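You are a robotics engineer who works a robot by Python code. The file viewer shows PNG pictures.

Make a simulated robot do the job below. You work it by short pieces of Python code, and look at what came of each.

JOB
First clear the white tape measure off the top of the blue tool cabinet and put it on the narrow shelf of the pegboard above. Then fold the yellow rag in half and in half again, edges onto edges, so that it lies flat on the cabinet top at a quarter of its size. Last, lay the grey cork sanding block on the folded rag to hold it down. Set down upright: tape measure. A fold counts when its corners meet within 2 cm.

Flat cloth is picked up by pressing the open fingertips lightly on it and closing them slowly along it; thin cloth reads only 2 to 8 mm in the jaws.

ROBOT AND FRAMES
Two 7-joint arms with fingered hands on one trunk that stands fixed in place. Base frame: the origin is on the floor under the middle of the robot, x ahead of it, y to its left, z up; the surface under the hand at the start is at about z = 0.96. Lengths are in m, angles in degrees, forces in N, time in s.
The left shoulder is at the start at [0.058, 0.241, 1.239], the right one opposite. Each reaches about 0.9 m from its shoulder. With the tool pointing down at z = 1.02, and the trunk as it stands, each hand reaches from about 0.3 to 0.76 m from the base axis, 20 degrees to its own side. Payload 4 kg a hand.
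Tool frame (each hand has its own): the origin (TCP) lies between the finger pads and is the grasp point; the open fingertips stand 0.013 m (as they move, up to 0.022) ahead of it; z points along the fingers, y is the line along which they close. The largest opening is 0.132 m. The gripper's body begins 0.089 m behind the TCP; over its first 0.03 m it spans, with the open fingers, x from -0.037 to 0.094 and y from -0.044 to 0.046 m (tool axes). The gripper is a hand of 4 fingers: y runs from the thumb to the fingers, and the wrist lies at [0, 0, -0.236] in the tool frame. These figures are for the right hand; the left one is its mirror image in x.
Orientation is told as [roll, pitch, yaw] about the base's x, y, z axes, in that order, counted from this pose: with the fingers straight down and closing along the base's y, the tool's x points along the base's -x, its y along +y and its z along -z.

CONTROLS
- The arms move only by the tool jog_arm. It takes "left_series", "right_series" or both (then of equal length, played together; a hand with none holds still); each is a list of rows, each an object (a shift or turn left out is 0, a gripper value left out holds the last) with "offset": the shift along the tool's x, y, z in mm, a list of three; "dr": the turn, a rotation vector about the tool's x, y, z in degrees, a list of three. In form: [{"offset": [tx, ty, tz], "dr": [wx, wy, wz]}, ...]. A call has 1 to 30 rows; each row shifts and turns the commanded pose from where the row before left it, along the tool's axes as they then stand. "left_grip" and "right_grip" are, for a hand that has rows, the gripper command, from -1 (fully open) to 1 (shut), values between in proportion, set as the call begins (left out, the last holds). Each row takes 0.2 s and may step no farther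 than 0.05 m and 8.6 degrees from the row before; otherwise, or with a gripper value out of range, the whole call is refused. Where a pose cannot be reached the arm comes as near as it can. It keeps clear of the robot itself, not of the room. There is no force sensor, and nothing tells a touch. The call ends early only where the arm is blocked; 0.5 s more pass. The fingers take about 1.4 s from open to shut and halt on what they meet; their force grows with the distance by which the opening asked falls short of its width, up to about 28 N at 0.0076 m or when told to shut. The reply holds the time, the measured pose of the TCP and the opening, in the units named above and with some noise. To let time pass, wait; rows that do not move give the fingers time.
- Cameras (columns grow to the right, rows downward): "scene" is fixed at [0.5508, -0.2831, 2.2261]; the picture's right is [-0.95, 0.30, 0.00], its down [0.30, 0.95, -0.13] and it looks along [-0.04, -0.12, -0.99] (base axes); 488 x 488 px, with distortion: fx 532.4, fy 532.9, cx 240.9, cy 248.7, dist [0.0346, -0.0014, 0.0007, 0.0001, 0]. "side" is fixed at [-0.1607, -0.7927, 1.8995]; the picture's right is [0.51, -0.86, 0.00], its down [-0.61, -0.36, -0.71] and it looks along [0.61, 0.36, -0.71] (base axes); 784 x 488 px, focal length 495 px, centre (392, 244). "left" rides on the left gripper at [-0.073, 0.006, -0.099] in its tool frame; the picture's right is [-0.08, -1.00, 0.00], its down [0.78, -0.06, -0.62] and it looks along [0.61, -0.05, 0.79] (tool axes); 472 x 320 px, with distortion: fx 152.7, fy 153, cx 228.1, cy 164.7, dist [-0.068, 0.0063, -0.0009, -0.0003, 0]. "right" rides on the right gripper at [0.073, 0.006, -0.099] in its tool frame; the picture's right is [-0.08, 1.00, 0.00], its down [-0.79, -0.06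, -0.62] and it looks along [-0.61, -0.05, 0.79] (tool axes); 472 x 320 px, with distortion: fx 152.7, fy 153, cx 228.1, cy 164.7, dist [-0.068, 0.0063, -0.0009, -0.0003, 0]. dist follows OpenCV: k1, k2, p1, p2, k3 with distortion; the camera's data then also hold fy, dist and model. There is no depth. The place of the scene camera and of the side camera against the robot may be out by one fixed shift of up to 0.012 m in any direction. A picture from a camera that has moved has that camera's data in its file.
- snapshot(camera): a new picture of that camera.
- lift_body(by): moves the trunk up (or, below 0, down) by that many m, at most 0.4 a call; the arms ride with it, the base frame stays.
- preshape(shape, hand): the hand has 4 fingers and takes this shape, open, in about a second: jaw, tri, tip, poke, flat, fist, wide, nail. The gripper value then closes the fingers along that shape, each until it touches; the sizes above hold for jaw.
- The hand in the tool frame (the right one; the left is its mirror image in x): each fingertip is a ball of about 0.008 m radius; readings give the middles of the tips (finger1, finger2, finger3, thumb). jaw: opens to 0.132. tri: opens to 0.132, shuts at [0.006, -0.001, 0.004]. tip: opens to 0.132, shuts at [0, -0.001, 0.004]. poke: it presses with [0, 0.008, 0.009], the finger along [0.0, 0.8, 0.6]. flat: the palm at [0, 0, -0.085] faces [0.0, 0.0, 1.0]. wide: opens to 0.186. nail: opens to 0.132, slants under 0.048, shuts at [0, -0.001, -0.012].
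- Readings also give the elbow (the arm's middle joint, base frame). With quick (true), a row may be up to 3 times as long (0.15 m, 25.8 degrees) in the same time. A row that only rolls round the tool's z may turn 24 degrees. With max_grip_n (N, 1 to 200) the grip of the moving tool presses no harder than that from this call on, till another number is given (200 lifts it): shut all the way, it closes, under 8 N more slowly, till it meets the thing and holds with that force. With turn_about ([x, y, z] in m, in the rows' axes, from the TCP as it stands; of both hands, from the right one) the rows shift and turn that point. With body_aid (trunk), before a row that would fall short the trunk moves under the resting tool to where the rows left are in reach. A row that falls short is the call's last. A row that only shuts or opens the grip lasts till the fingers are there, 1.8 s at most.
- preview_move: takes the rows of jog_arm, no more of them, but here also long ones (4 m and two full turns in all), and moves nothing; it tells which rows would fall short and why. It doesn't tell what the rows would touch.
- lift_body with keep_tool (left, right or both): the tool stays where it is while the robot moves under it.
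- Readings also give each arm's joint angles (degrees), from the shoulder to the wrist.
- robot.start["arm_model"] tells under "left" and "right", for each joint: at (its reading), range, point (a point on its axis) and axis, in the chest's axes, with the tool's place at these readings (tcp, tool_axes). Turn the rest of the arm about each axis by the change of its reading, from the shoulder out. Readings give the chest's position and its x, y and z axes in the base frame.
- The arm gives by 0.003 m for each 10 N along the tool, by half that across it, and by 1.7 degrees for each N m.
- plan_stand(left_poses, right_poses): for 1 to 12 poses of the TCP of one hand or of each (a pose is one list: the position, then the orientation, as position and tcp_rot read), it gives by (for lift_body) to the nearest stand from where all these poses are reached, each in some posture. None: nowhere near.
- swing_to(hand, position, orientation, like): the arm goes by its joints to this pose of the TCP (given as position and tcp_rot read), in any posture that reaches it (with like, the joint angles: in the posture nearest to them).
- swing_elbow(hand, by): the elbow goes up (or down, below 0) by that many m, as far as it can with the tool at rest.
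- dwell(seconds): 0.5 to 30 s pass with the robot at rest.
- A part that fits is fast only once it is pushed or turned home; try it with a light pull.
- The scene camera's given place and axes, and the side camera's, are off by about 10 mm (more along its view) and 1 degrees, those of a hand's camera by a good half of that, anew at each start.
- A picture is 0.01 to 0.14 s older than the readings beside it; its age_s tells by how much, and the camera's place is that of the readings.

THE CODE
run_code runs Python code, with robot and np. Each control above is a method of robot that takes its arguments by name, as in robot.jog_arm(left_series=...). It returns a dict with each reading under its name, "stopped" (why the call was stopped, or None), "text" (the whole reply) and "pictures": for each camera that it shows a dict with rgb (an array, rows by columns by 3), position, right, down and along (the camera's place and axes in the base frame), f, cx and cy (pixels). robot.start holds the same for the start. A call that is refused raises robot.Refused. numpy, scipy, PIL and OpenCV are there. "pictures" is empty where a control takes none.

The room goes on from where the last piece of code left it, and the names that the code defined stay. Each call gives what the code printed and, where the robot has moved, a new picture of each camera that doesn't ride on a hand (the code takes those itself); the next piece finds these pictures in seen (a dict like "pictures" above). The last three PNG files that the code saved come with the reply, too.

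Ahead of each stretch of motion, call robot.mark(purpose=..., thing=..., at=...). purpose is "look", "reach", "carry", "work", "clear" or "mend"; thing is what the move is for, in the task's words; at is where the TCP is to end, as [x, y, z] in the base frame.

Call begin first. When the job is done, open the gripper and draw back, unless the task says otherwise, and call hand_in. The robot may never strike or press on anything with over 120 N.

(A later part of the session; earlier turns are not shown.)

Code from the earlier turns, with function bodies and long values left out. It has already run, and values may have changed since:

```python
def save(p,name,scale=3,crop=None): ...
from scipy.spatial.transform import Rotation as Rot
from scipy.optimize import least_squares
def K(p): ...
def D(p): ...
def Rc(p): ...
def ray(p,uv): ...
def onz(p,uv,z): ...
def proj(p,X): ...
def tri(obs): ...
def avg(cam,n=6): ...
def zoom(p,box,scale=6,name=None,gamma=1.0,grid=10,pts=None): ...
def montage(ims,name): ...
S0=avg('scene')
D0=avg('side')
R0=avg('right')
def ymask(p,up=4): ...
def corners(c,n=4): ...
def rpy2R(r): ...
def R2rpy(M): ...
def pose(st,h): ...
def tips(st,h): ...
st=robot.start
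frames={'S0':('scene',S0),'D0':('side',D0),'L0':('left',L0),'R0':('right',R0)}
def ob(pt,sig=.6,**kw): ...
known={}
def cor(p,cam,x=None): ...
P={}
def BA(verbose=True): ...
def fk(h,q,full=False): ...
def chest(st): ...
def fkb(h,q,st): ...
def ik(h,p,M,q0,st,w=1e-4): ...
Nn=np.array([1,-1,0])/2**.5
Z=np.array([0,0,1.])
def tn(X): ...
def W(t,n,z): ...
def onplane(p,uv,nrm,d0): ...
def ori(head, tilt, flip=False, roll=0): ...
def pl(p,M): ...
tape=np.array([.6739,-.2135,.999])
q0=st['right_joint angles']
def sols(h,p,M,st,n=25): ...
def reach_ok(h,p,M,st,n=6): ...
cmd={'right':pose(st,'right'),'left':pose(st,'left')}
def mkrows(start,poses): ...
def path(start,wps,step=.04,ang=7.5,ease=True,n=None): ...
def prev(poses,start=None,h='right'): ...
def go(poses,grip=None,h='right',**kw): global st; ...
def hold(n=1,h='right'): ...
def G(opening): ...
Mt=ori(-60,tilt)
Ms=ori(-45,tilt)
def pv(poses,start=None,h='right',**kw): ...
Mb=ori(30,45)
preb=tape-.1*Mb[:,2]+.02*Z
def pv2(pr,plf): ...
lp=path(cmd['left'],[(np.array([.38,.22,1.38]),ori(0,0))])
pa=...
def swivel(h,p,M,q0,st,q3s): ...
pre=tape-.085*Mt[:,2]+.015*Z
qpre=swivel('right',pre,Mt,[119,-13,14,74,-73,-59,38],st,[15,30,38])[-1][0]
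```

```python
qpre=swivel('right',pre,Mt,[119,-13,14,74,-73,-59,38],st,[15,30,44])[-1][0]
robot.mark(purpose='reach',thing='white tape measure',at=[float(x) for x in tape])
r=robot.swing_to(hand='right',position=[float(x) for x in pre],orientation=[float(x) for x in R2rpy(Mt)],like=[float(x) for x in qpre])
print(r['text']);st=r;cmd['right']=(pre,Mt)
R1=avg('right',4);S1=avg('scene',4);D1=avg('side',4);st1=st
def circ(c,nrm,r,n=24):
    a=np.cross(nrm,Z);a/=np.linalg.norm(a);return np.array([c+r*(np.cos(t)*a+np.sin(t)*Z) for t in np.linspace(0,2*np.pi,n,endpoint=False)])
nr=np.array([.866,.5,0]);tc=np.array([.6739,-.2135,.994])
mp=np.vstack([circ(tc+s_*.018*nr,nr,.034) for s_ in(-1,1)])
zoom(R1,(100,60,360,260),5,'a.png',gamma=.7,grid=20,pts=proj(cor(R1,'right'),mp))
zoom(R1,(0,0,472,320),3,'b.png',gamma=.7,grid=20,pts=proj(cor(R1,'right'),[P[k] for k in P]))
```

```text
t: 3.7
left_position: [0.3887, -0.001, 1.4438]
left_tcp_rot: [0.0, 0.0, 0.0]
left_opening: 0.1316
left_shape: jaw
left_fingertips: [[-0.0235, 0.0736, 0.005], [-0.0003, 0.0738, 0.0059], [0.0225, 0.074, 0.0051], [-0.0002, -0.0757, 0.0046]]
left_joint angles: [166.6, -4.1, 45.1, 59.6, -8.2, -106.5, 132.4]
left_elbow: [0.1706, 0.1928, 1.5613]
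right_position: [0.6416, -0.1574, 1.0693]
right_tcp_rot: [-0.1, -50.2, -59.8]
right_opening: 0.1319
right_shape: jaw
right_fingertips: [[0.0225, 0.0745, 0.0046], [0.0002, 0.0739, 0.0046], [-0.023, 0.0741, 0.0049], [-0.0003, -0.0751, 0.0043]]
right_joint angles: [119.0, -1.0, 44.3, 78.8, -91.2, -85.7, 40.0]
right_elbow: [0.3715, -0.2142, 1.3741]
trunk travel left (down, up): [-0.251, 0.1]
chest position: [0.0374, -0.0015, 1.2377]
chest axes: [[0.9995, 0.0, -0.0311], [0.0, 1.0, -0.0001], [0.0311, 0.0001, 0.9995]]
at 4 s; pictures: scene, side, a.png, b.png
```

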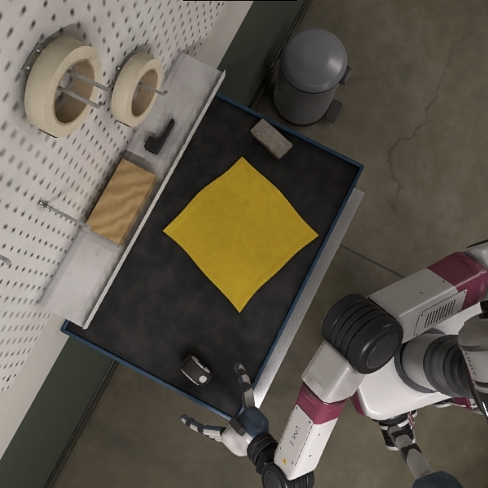

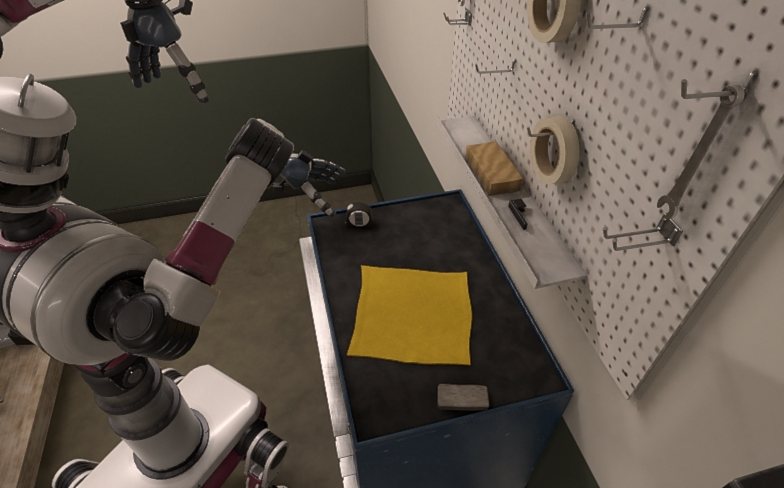

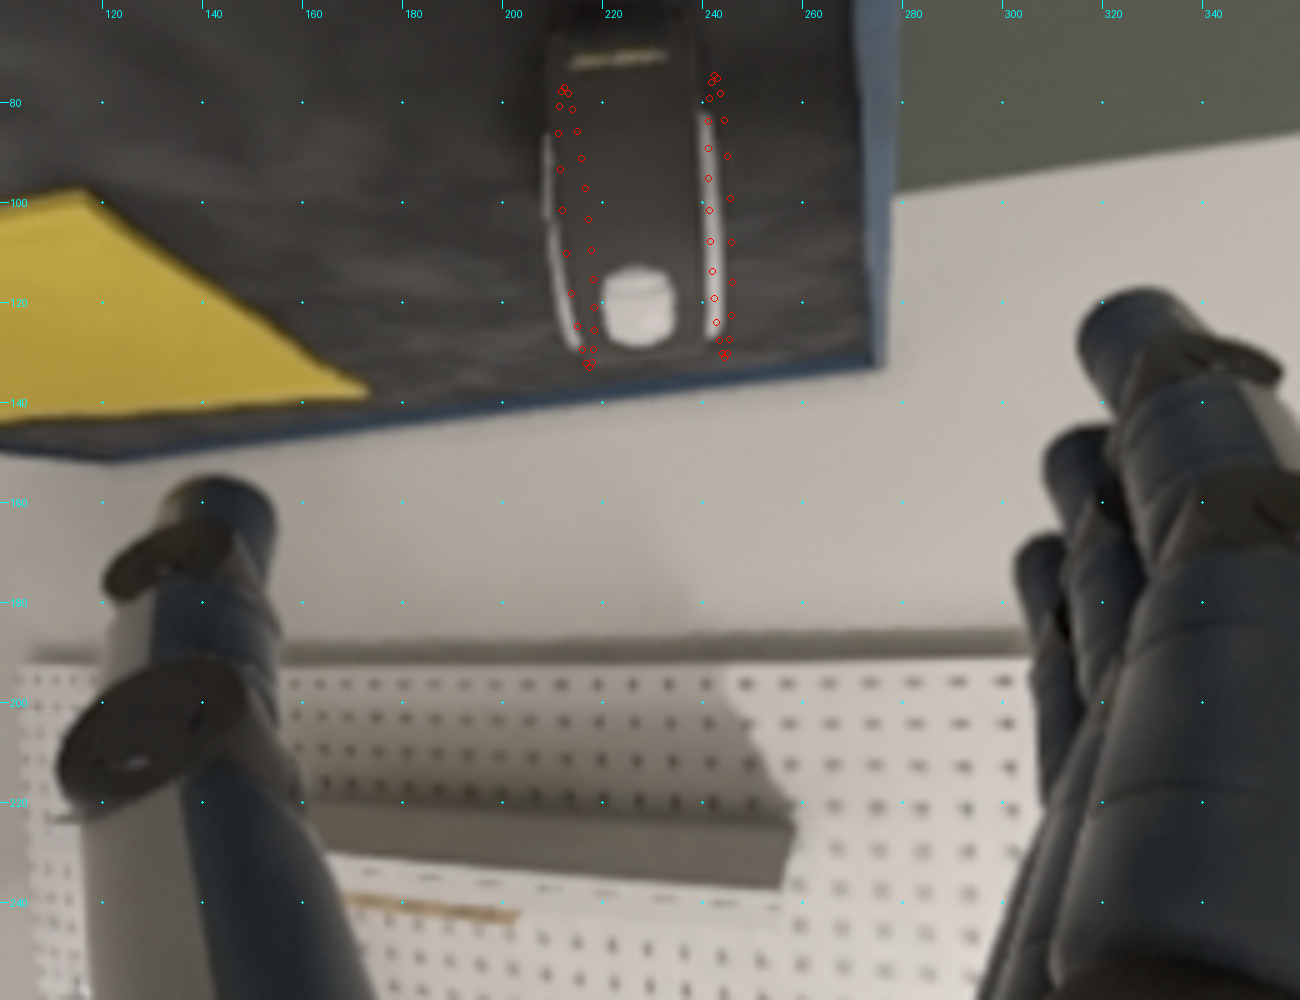

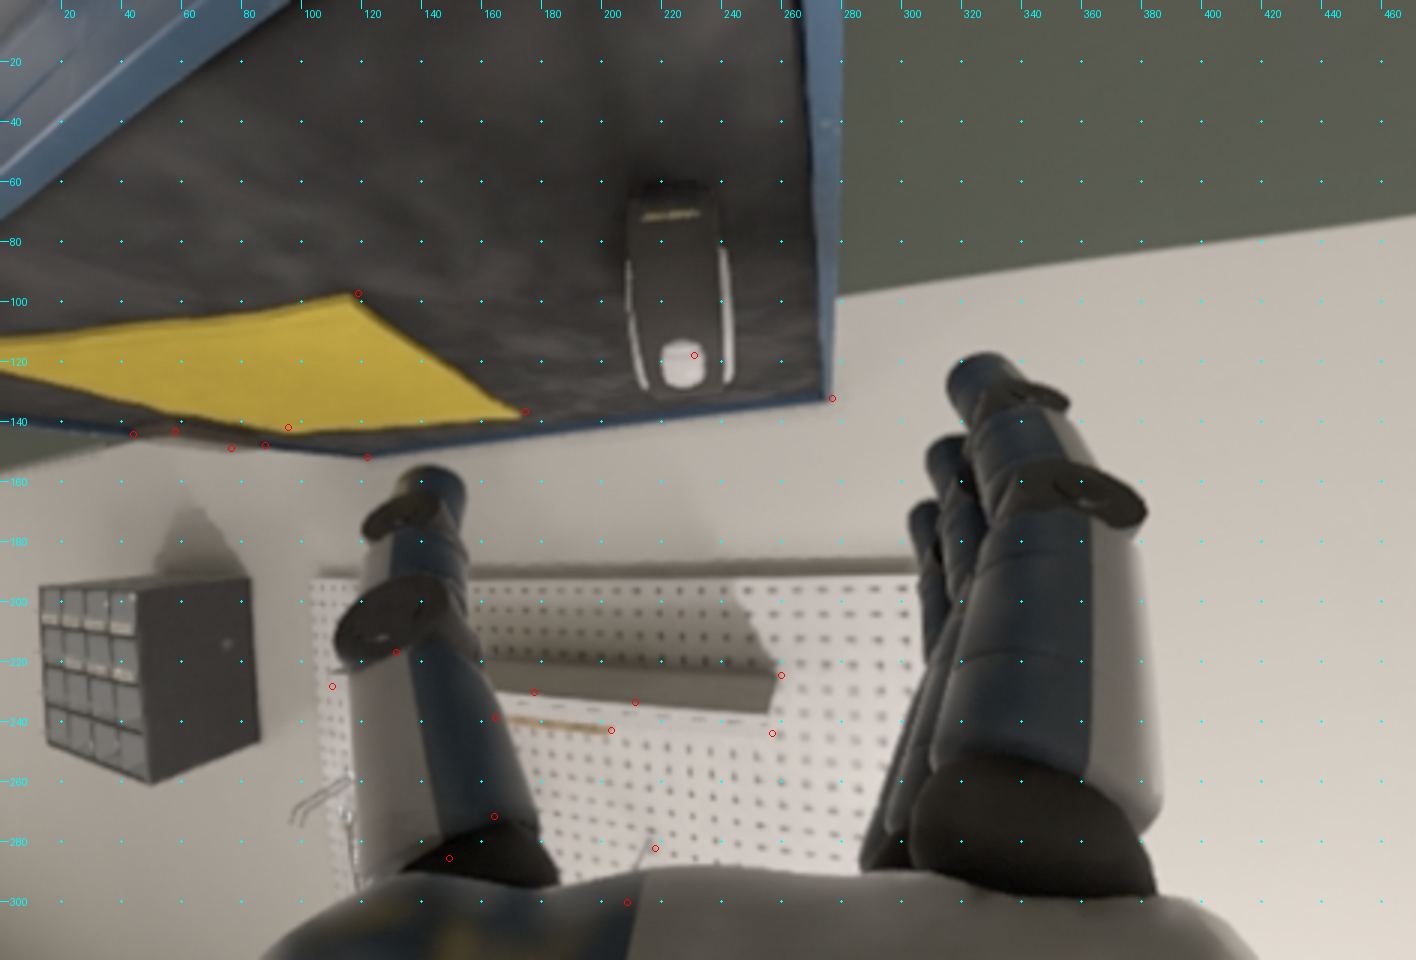

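```python
t1=tips(st1,'right')
montage([zoom(S1,(170,345,270,450),8,gamma=.6,pts=proj(cor(S1,'scene'),t1)),zoom(D1,(285,150,380,240),8,gamma=.6,pts=proj(cor(D1,'side'),t1))],'a.png')
zoom(R1,(100,200,290,310),8,'b.png',gamma=1.3)
```

```text
at 4 s; pictures: a.png, b.png
```

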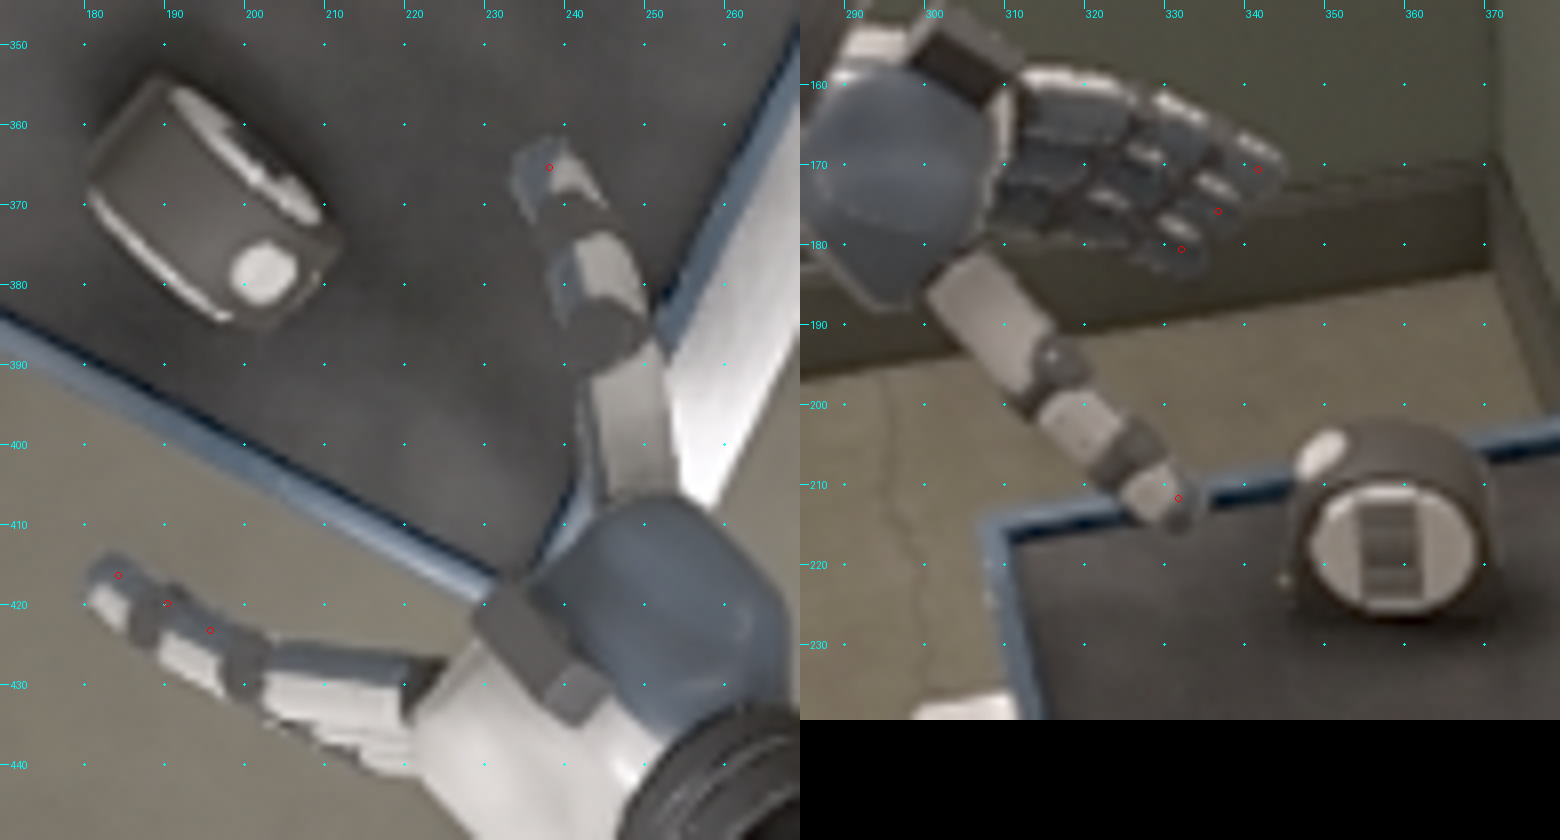

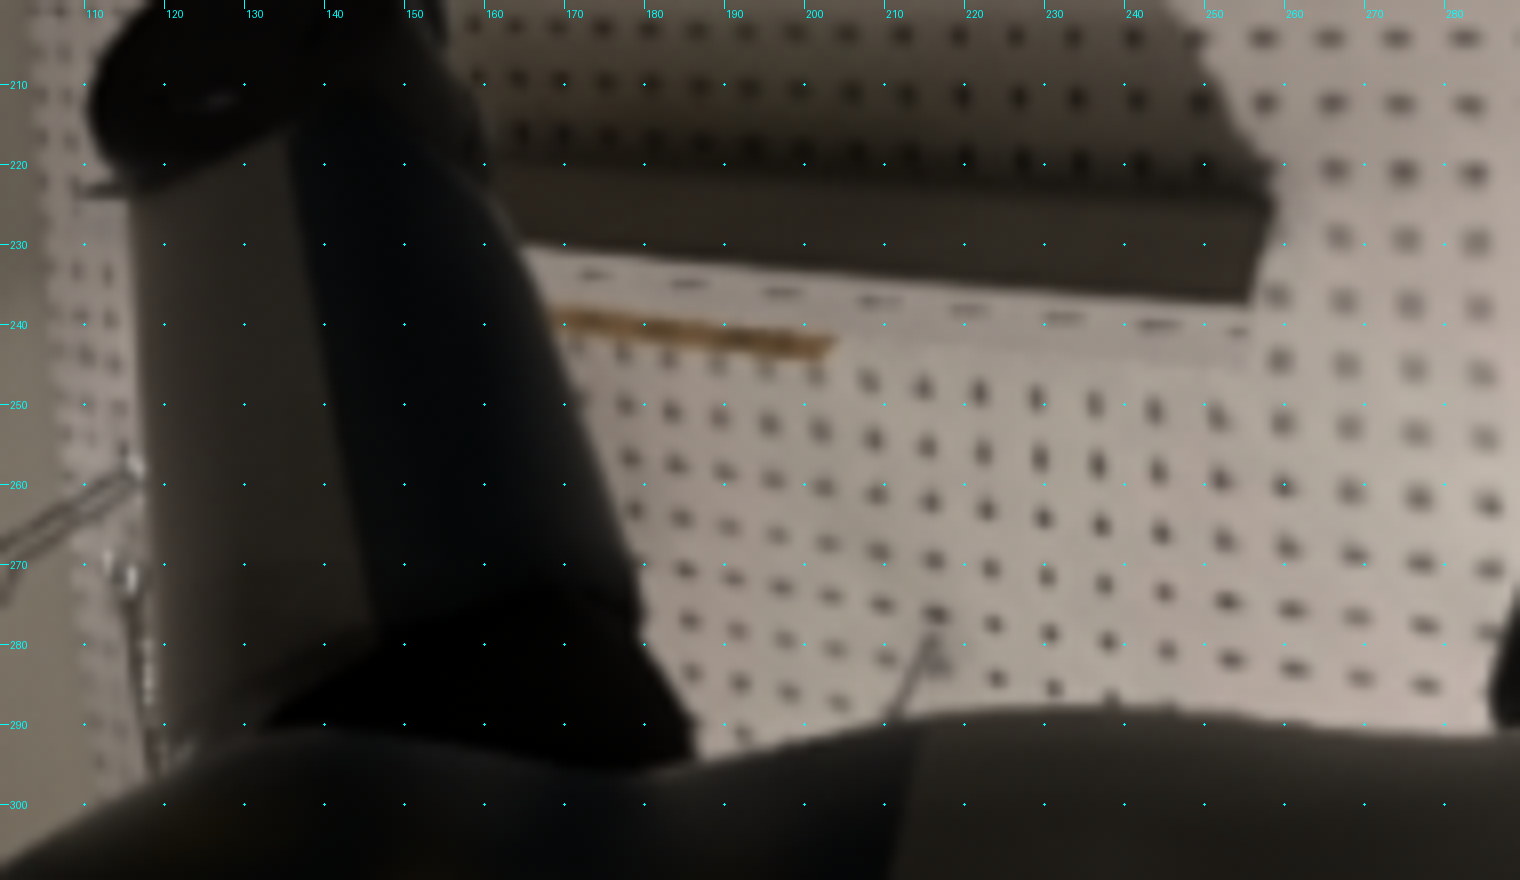

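```python
frames.update(S1=('scene',S1),D1=('side',D1),R1=('right',R1))
for i in range(4): known['r1_%d'%i]=t1[i]
ob('r1_3',.8,S1=(237.3,365.3),D1=(331.2,212.4));ob('r1_2',.8,S1=(183.8,417.2),D1=(342,170.5));ob('r1_1',.8,D1=(336.8,176));ob('r1_0',.8,D1=(332.3,180.8))
ob('B',.7,R1=(115.8,97.3));ob('C',1,R1=(174,138.5));ob('kBL',1,R1=(276.3,133));ob('kBR',1.5,R1=(121,152));ob('btn',1,R1=(227.2,120.7))
ob('w4',1,R1=(203,244.5));ob('shLipL',1,R1=(255.3,245.5));ob('shBackL',1.2,R1=(258.8,226));ob('hk1b',1.2,R1=(216.5,283))
BA()
Sc=cor(S0,'scene');Dc=cor(D0,'side');Rcc=cor(R0,'right');R1c=cor(R1,'right')
for n in('shBackL','shLipL','w4','w3','hk1','hk1b'): print(n,tn(P[n]).round(4))
fc=tri([(Sc,(200.5,363.5)),(Dc,(358.4,217.8)),(Rcc,(275.5,152.3))]);print(fc)
print('hook',tri([(R1c,(223.3,71.3)),(Dc,(345,222)),(Sc,(209,379.5))]))
for uv in[(209,100),(243.5,105)]: print(onplane(R1c,uv,np.array([.5,-.866,0]),fc[0]@[.5,-.866,0]-.02)@nr)
print(fc[0]@nr)
```

```text
cost 31.09474901932373
scene [-12.5  -7.8   7.6] [-0.24 -1.07 -0.48]
side [14.1 -1.2 -0.7] [ 0.3  -0.01 -0.11]
left [ 1.2  1.  -5.9] [-0.6  -0.05  0.58]
right [-3.4  1.1  0. ] [-0.18 -0.45  0.01]
A [ 0.302  -0.4216  0.9629]
B [ 0.5382 -0.3036  0.9629]
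C [ 0.6542 -0.5462  0.9632]
E [ 0.417  -0.6629  0.963 ]
b1 [ 0.2898 -0.6484  0.9748]
b2 [ 0.3333 -0.6255  0.9748]
b3 [ 0.3809 -0.7141  0.9752]
b4 [ 0.3406 -0.7368  0.9748]
btn [ 0.6596 -0.1926  1.0224]
hL [ 0.5635 -0.0789  0.9273]
hR [ 0.1523 -0.4906  0.9273]
hk1 [ 0.7134 -0.4814  1.4669]
hk1b [ 0.7686 -0.5381  1.4664]
hk2 [ 0.5519 -0.6425  1.4665]
hk2b [ 0.6078 -0.6991  1.4653]
kBL [ 0.9421 -0.3939  0.9683]
kBR [ 0.4646 -0.8702  0.9684]
kFL [ 0.621  -0.0717  0.9684]
kFR [ 0.1447 -0.5475  0.9684]
shBackL [ 0.8786 -0.4293  1.2559]
shBackR [ 0.4978 -0.807   1.2559]
shLipL [ 0.8108 -0.361   1.2708]
shLipR [ 0.4319 -0.7386  1.271 ]
w1 [ 0.6115 -0.5801  1.2877]
w2 [ 0.6597 -0.6287  1.2876]
w3 [ 0.7549 -0.5333  1.288 ]
w4 [ 0.7098 -0.4825  1.2876]
[('S0', 'w3', [-0.0, 1.7]), ('S0', 'r0_3', [-0.6, -1.2]), ('D0', 'shLipL', [-1.5, -1.4]), ('D0', 'l0_3', [-1.9, 1.1]), ('R0', 'w1', [0.2, 2.2]), ('R0', 'w4', [0.3, 3.4]), ('R0', 'r0_3', [-1.4, -0.2])]
shBackL [0.3177 0.9248 1.2559]
shLipL [0.3181 0.8286 1.2708]
w4 [0.1607 0.8431 1.2876]
w3 [0.1567 0.9109 1.288 ]
hk1 [0.1641 0.8449 1.4669]
hk1b [0.163  0.9239 1.4664]
(array([ 0.65638297, -0.22233104,  0.99613913]), [[0.2, 0.1], [0.1, 0.1], [-0.0, 0.1]])
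hook (array([ 0.65030493, -0.18172571,  0.97094765]), [[-1.5, -2.5], [0.4, -1.1], [0.1, -0.3]])
0.4546924975890805
0.49380862625155386
0.4572621289998692
at 4 s; pictures: none, as the robot has not moved
```

```python
tc=np.array([.6711,-.2138,.996]);tape=tc+.003*Z-.005*Mt[:,2]
robot.mark(purpose='reach',thing='white tape measure',at=[float(x) for x in tape])
go(path(cmd['right'],[(tape,Mt)],step=.025),grip=G(.075))
r=go(hold(1),grip=1,max_grip_n=22)
print(r['right_fingertips'])
R2=avg('right',3);zoom(R2,(0,0,472,320),3,'a.png',gamma=.7,grid=20)
montage([zoom(avg('scene',3),(160,335,260,440),8,gamma=.6),zoom(avg('side',3),(305,160,400,250),8,gamma=.6)],'b.png')
```

```text
t 5.4 stopped None pos [ 0.6688 -0.2106  1.0003] err mm [-0.4 -0.1 -1.9] rot err [-0.2  0.2  0.1] open 0.0727 q [111.3, 2.3, 38.7, 75.2, -97.3, -78.6, 40.3] elbow [0.3915, -0.2362, 1.3356] chest [0.0385, 0.0002, 1.2393]
t 7.9 stopped None pos [ 0.6687 -0.2105  1.0001] err mm [-0.5 -0.  -2.1] rot err [-0.2  0.2 -0.1] open 0.0275 q [111.4, 2.3, 38.7, 75.3, -97.3, -78.5, 40.4] elbow [0.3915, -0.2362, 1.3356] chest [0.0386, 0.0003, 1.2393]
[[0.0234, 0.0208, 0.005], [0.0001, 0.0209, 0.0049], [-0.0227, 0.0208, 0.0055], [-0.0005, -0.0231, 0.0029]]
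at 8 s; pictures: scene, side, a.png, b.png
```

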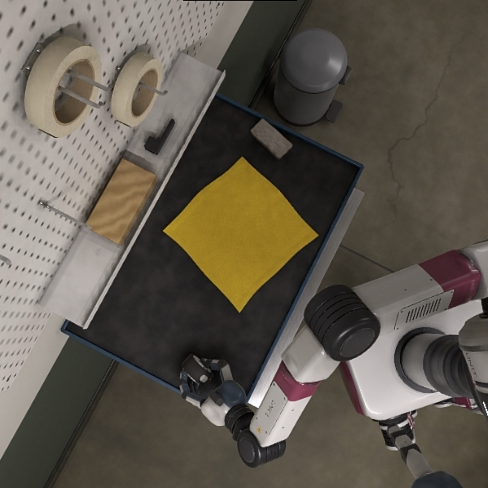

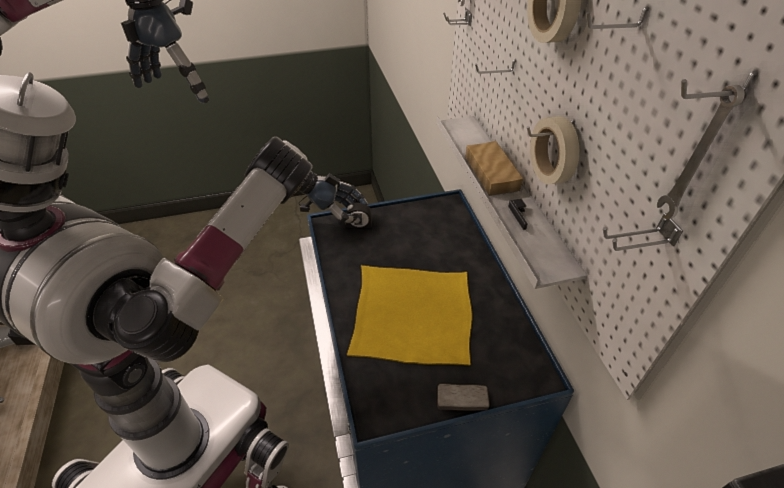

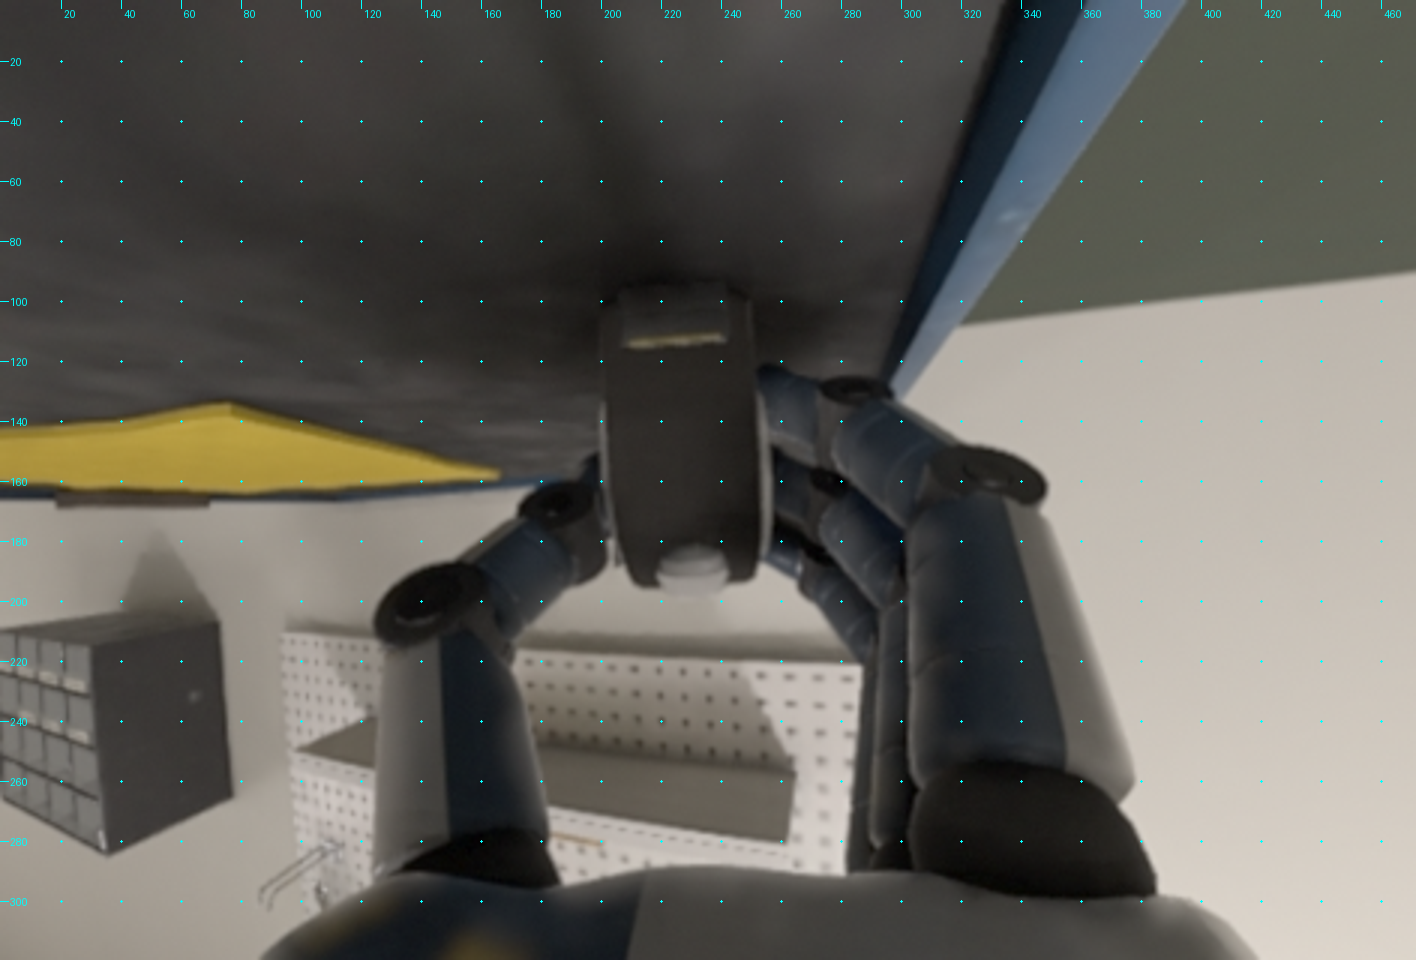

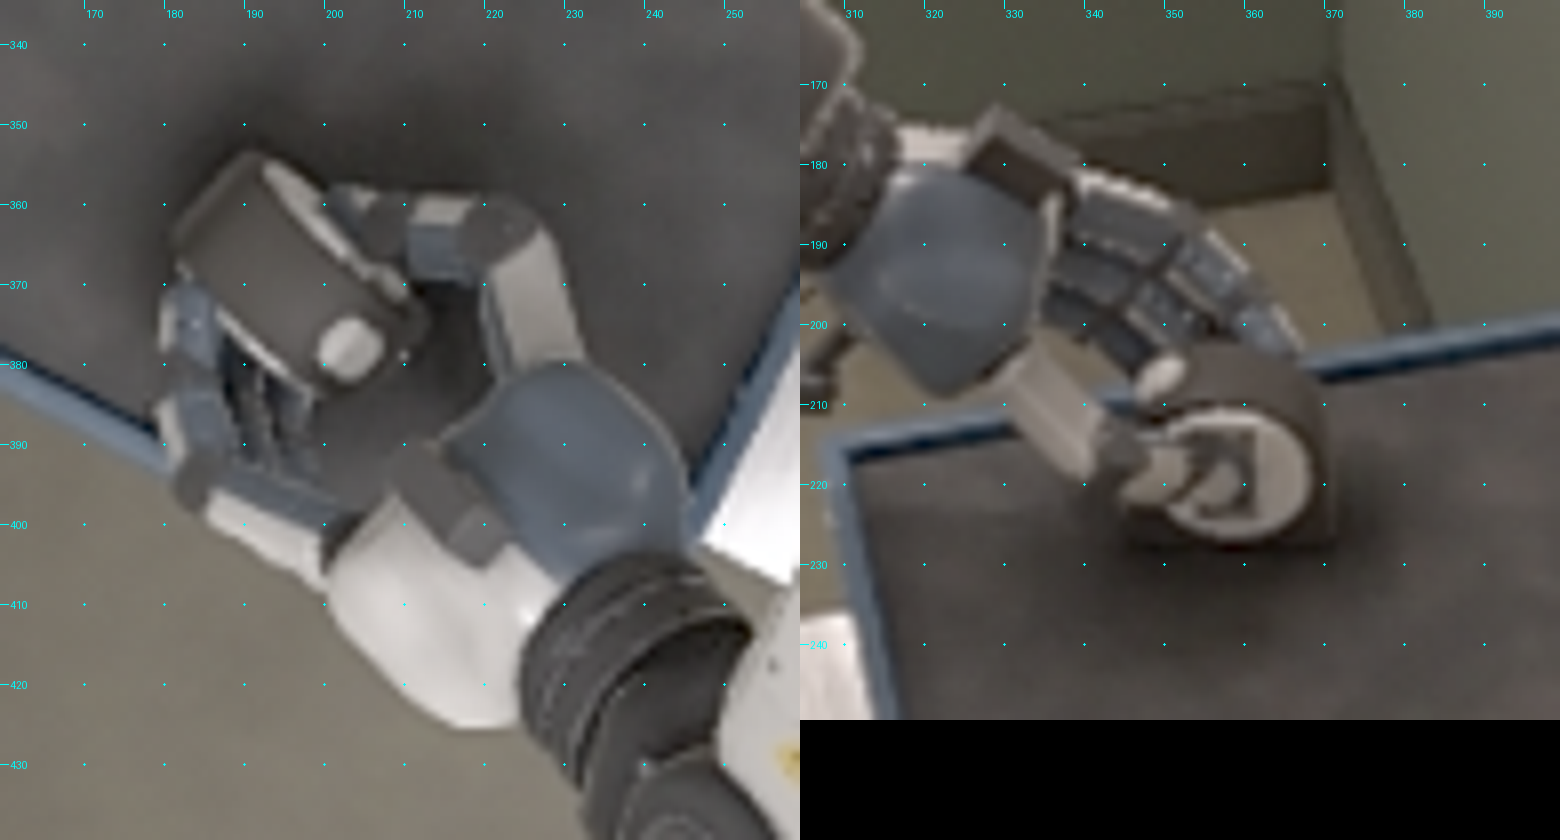

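```python
print('underside',tn(onplane(R1c,(255.3,237.5),Nn,.8286)),tn(onplane(R1c,(258.8,223.5),Nn,.9245)))
hov=W(.24,.866,1.326)
wp=[(tape+.05*Z,Mt),(W(.29,.67,1.22),ori(-53,50)),(W(.25,.745,1.335),Ms),(W(.24,.81,1.338),Ms),(hov,Ms)]
pa=path(cmd['right'],wp,step=.04);print(len(pa));txt=pv(pa);print(txt)
print(np.array([tn(p) for p,_ in pa]).round(3))
```

```text
underside [0.31847418 0.8286     1.25070804] [0.31737054 0.9245     1.24870076]
15
every row is in reach
[[0.324 0.622 1.019]
 [0.324 0.622 1.05 ]
 [0.322 0.625 1.086]
 [0.316 0.633 1.122]
 [0.308 0.645 1.157]
 [0.298 0.658 1.191]
 [0.289 0.672 1.224]
 [0.279 0.687 1.261]
 [0.269 0.705 1.298]
 [0.258 0.727 1.326]
 [0.248 0.752 1.336]
 [0.242 0.789 1.338]
 [0.239 0.826 1.337]
 [0.239 0.853 1.33 ]
 [0.24  0.866 1.326]]
at 8 s; pictures: scene, side
```

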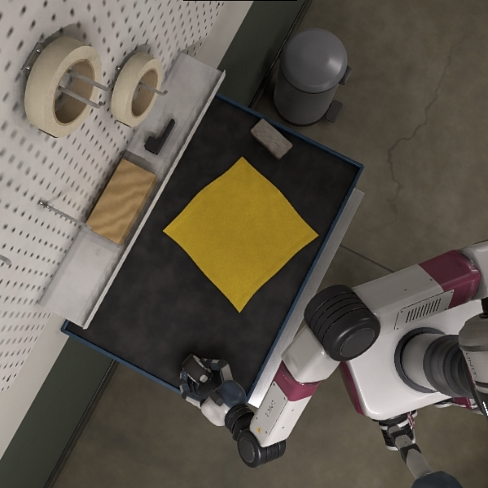

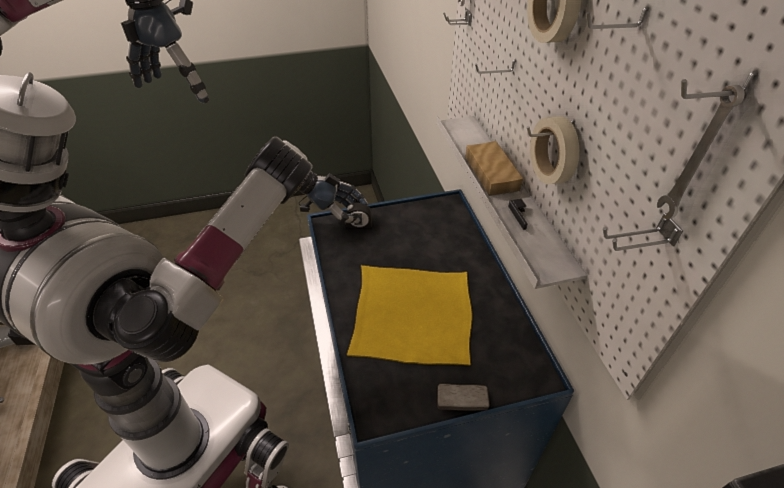

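```python
robot.mark(purpose='carry',thing='white tape measure',at=[float(x) for x in W(.24,.875,1.293)])
r=go(pa)
R3=avg('right',4);S3=avg('scene',4);D3=avg('side',4);st3=st
zoom(R3,(0,0,472,320),3,'a.png',gamma=.9,grid=20,pts=proj(cor(R3,'right'),[P[k] for k in('shBackL','shLipL','w1','w2','w3','w4','hk1','hk1b')]))
montage([zoom(S3,(25,215,145,340),7,gamma=1),zoom(D3,(400,60,520,180),7,gamma=.8)],'b.png')
```

```text
t 11.4 stopped None pos [ 0.781  -0.4423  1.3248] err mm [-1.1  0.3 -1.2] rot err [ 0.3  0.2 -0.1] open 0.0 q [125.9, 19.2, 44.9, 36.4, -86.9, -69.2, -32.7] elbow [0.343, -0.3349, 1.4093] chest [0.0386, 0.0003, 1.239]
at 16 s; pictures: scene, side, a.png, b.png
```

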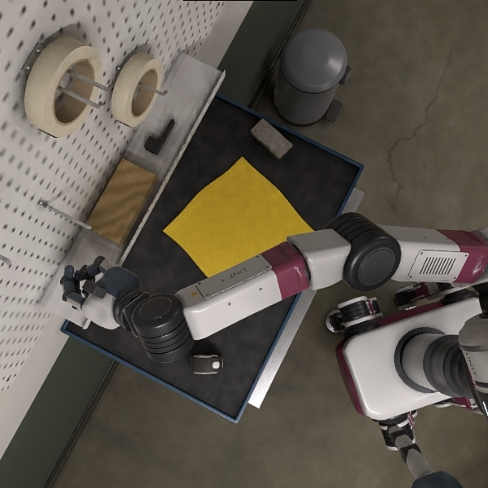

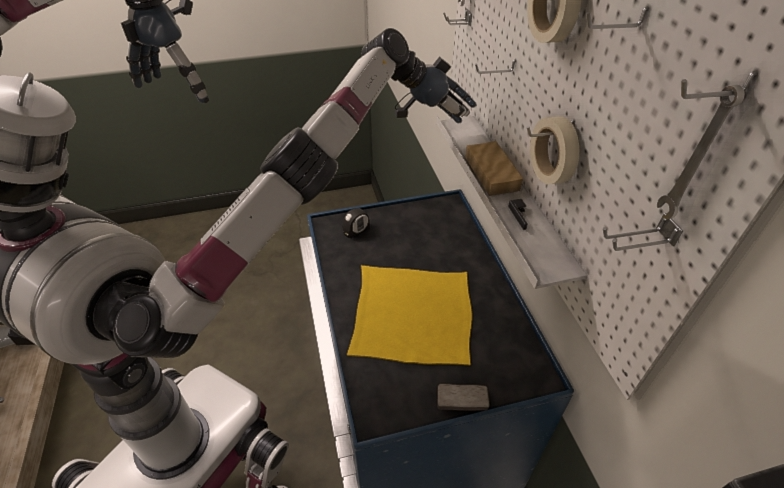

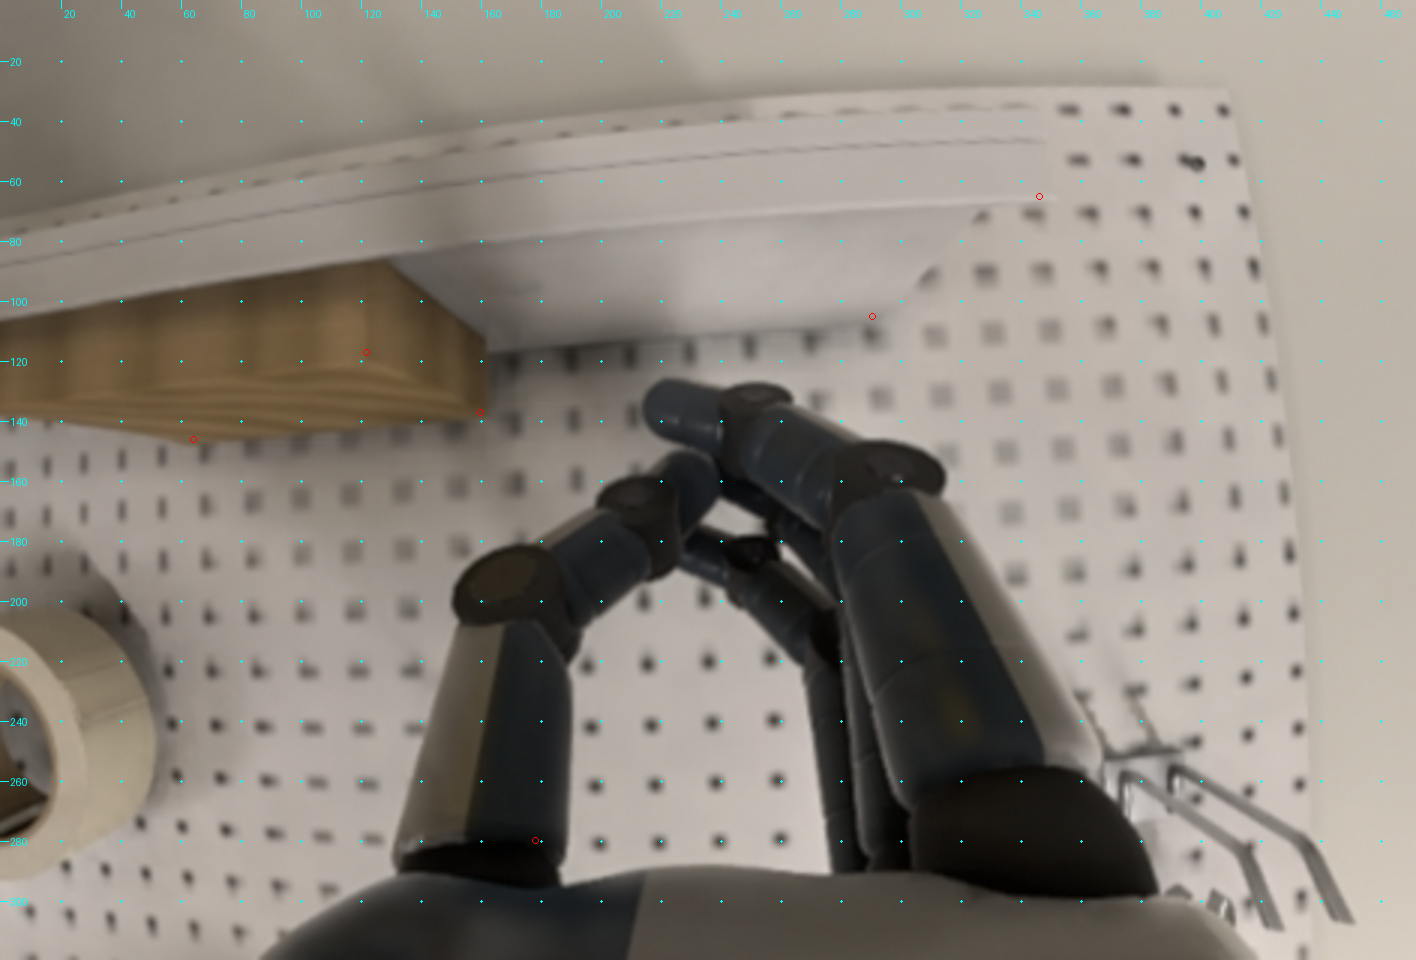

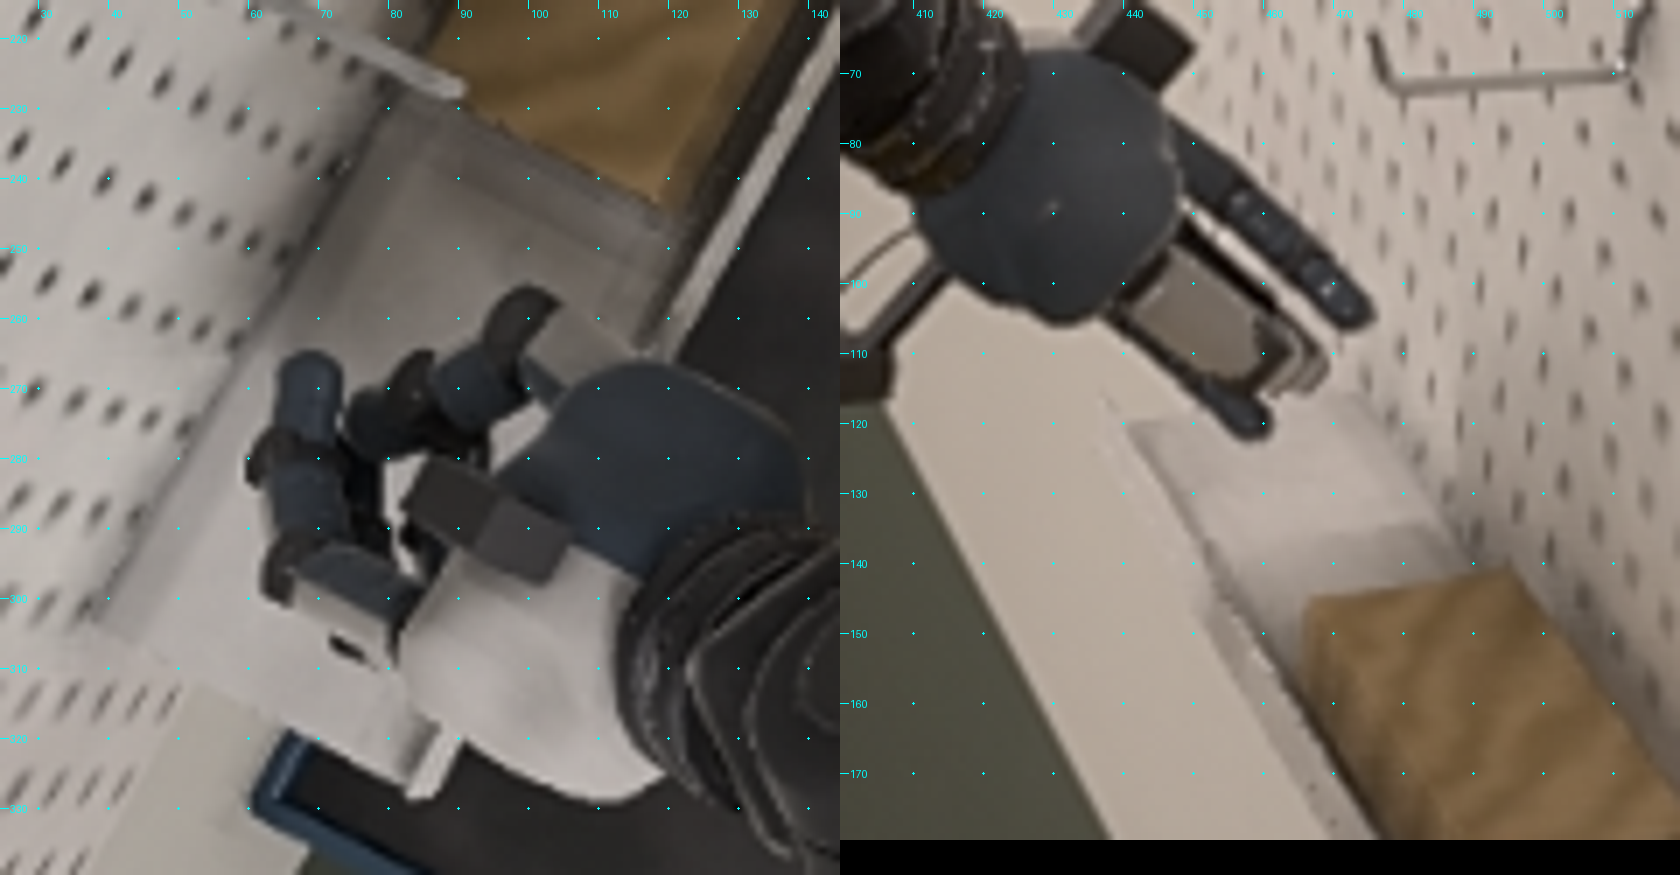

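```python
print(st['text'])
S4=avg('scene',5);D4=avg('side',5);L4=avg('left',3)
montage([zoom(S4,(178,335,238,395),12,gamma=.6),zoom(D4,(328,195,388,255),12,gamma=.6)],'a.png')
montage([zoom(S3,(178,335,238,395),12,gamma=.6),zoom(D3,(328,195,388,255),12,gamma=.6)],'b.png')
zoom(R2,(160,80,320,220),9,'c.png',gamma=.5)
```

```text
t: 11.4
left_position: [0.3884, -0.0013, 1.442]
left_tcp_rot: [0.0, 0.0, 0.0]
left_opening: 0.1316
left_shape: jaw
left_fingertips: [[-0.0235, 0.0736, 0.005], [-0.0003, 0.0738, 0.0059], [0.0225, 0.074, 0.0051], [-0.0002, -0.0757, 0.0046]]
left_joint angles: [166.6, -4.1, 45.0, 60.1, -8.2, -106.1, 132.4]
left_elbow: [0.1665, 0.1963, 1.566]
right_position: [0.781, -0.4423, 1.3248]
right_tcp_rot: [0.1, -49.7, -45.2]
right_opening: 0.0
right_shape: jaw
right_fingertips: [[0.0229, -0.0037, 0.0013], [-0.0003, 0.0098, 0.007], [-0.0227, -0.0039, 0.0023], [-0.0006, -0.0009, 0.0023]]
right_joint angles: [125.9, 19.2, 44.9, 36.4, -86.9, -69.2, -32.7]
right_elbow: [0.343, -0.3349, 1.4093]
right joints allow a turn about the tool's z of: [200.0, -140.0]
trunk travel left (down, up): [-0.251, 0.1]
chest position: [0.0386, 0.0003, 1.239]
chest axes: [[0.9996, 0.0, -0.03], [0.0, 1.0, 0.0], [0.03, 0.0, 0.9996]]
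at 23 s; pictures: a.png, b.png, c.png
```

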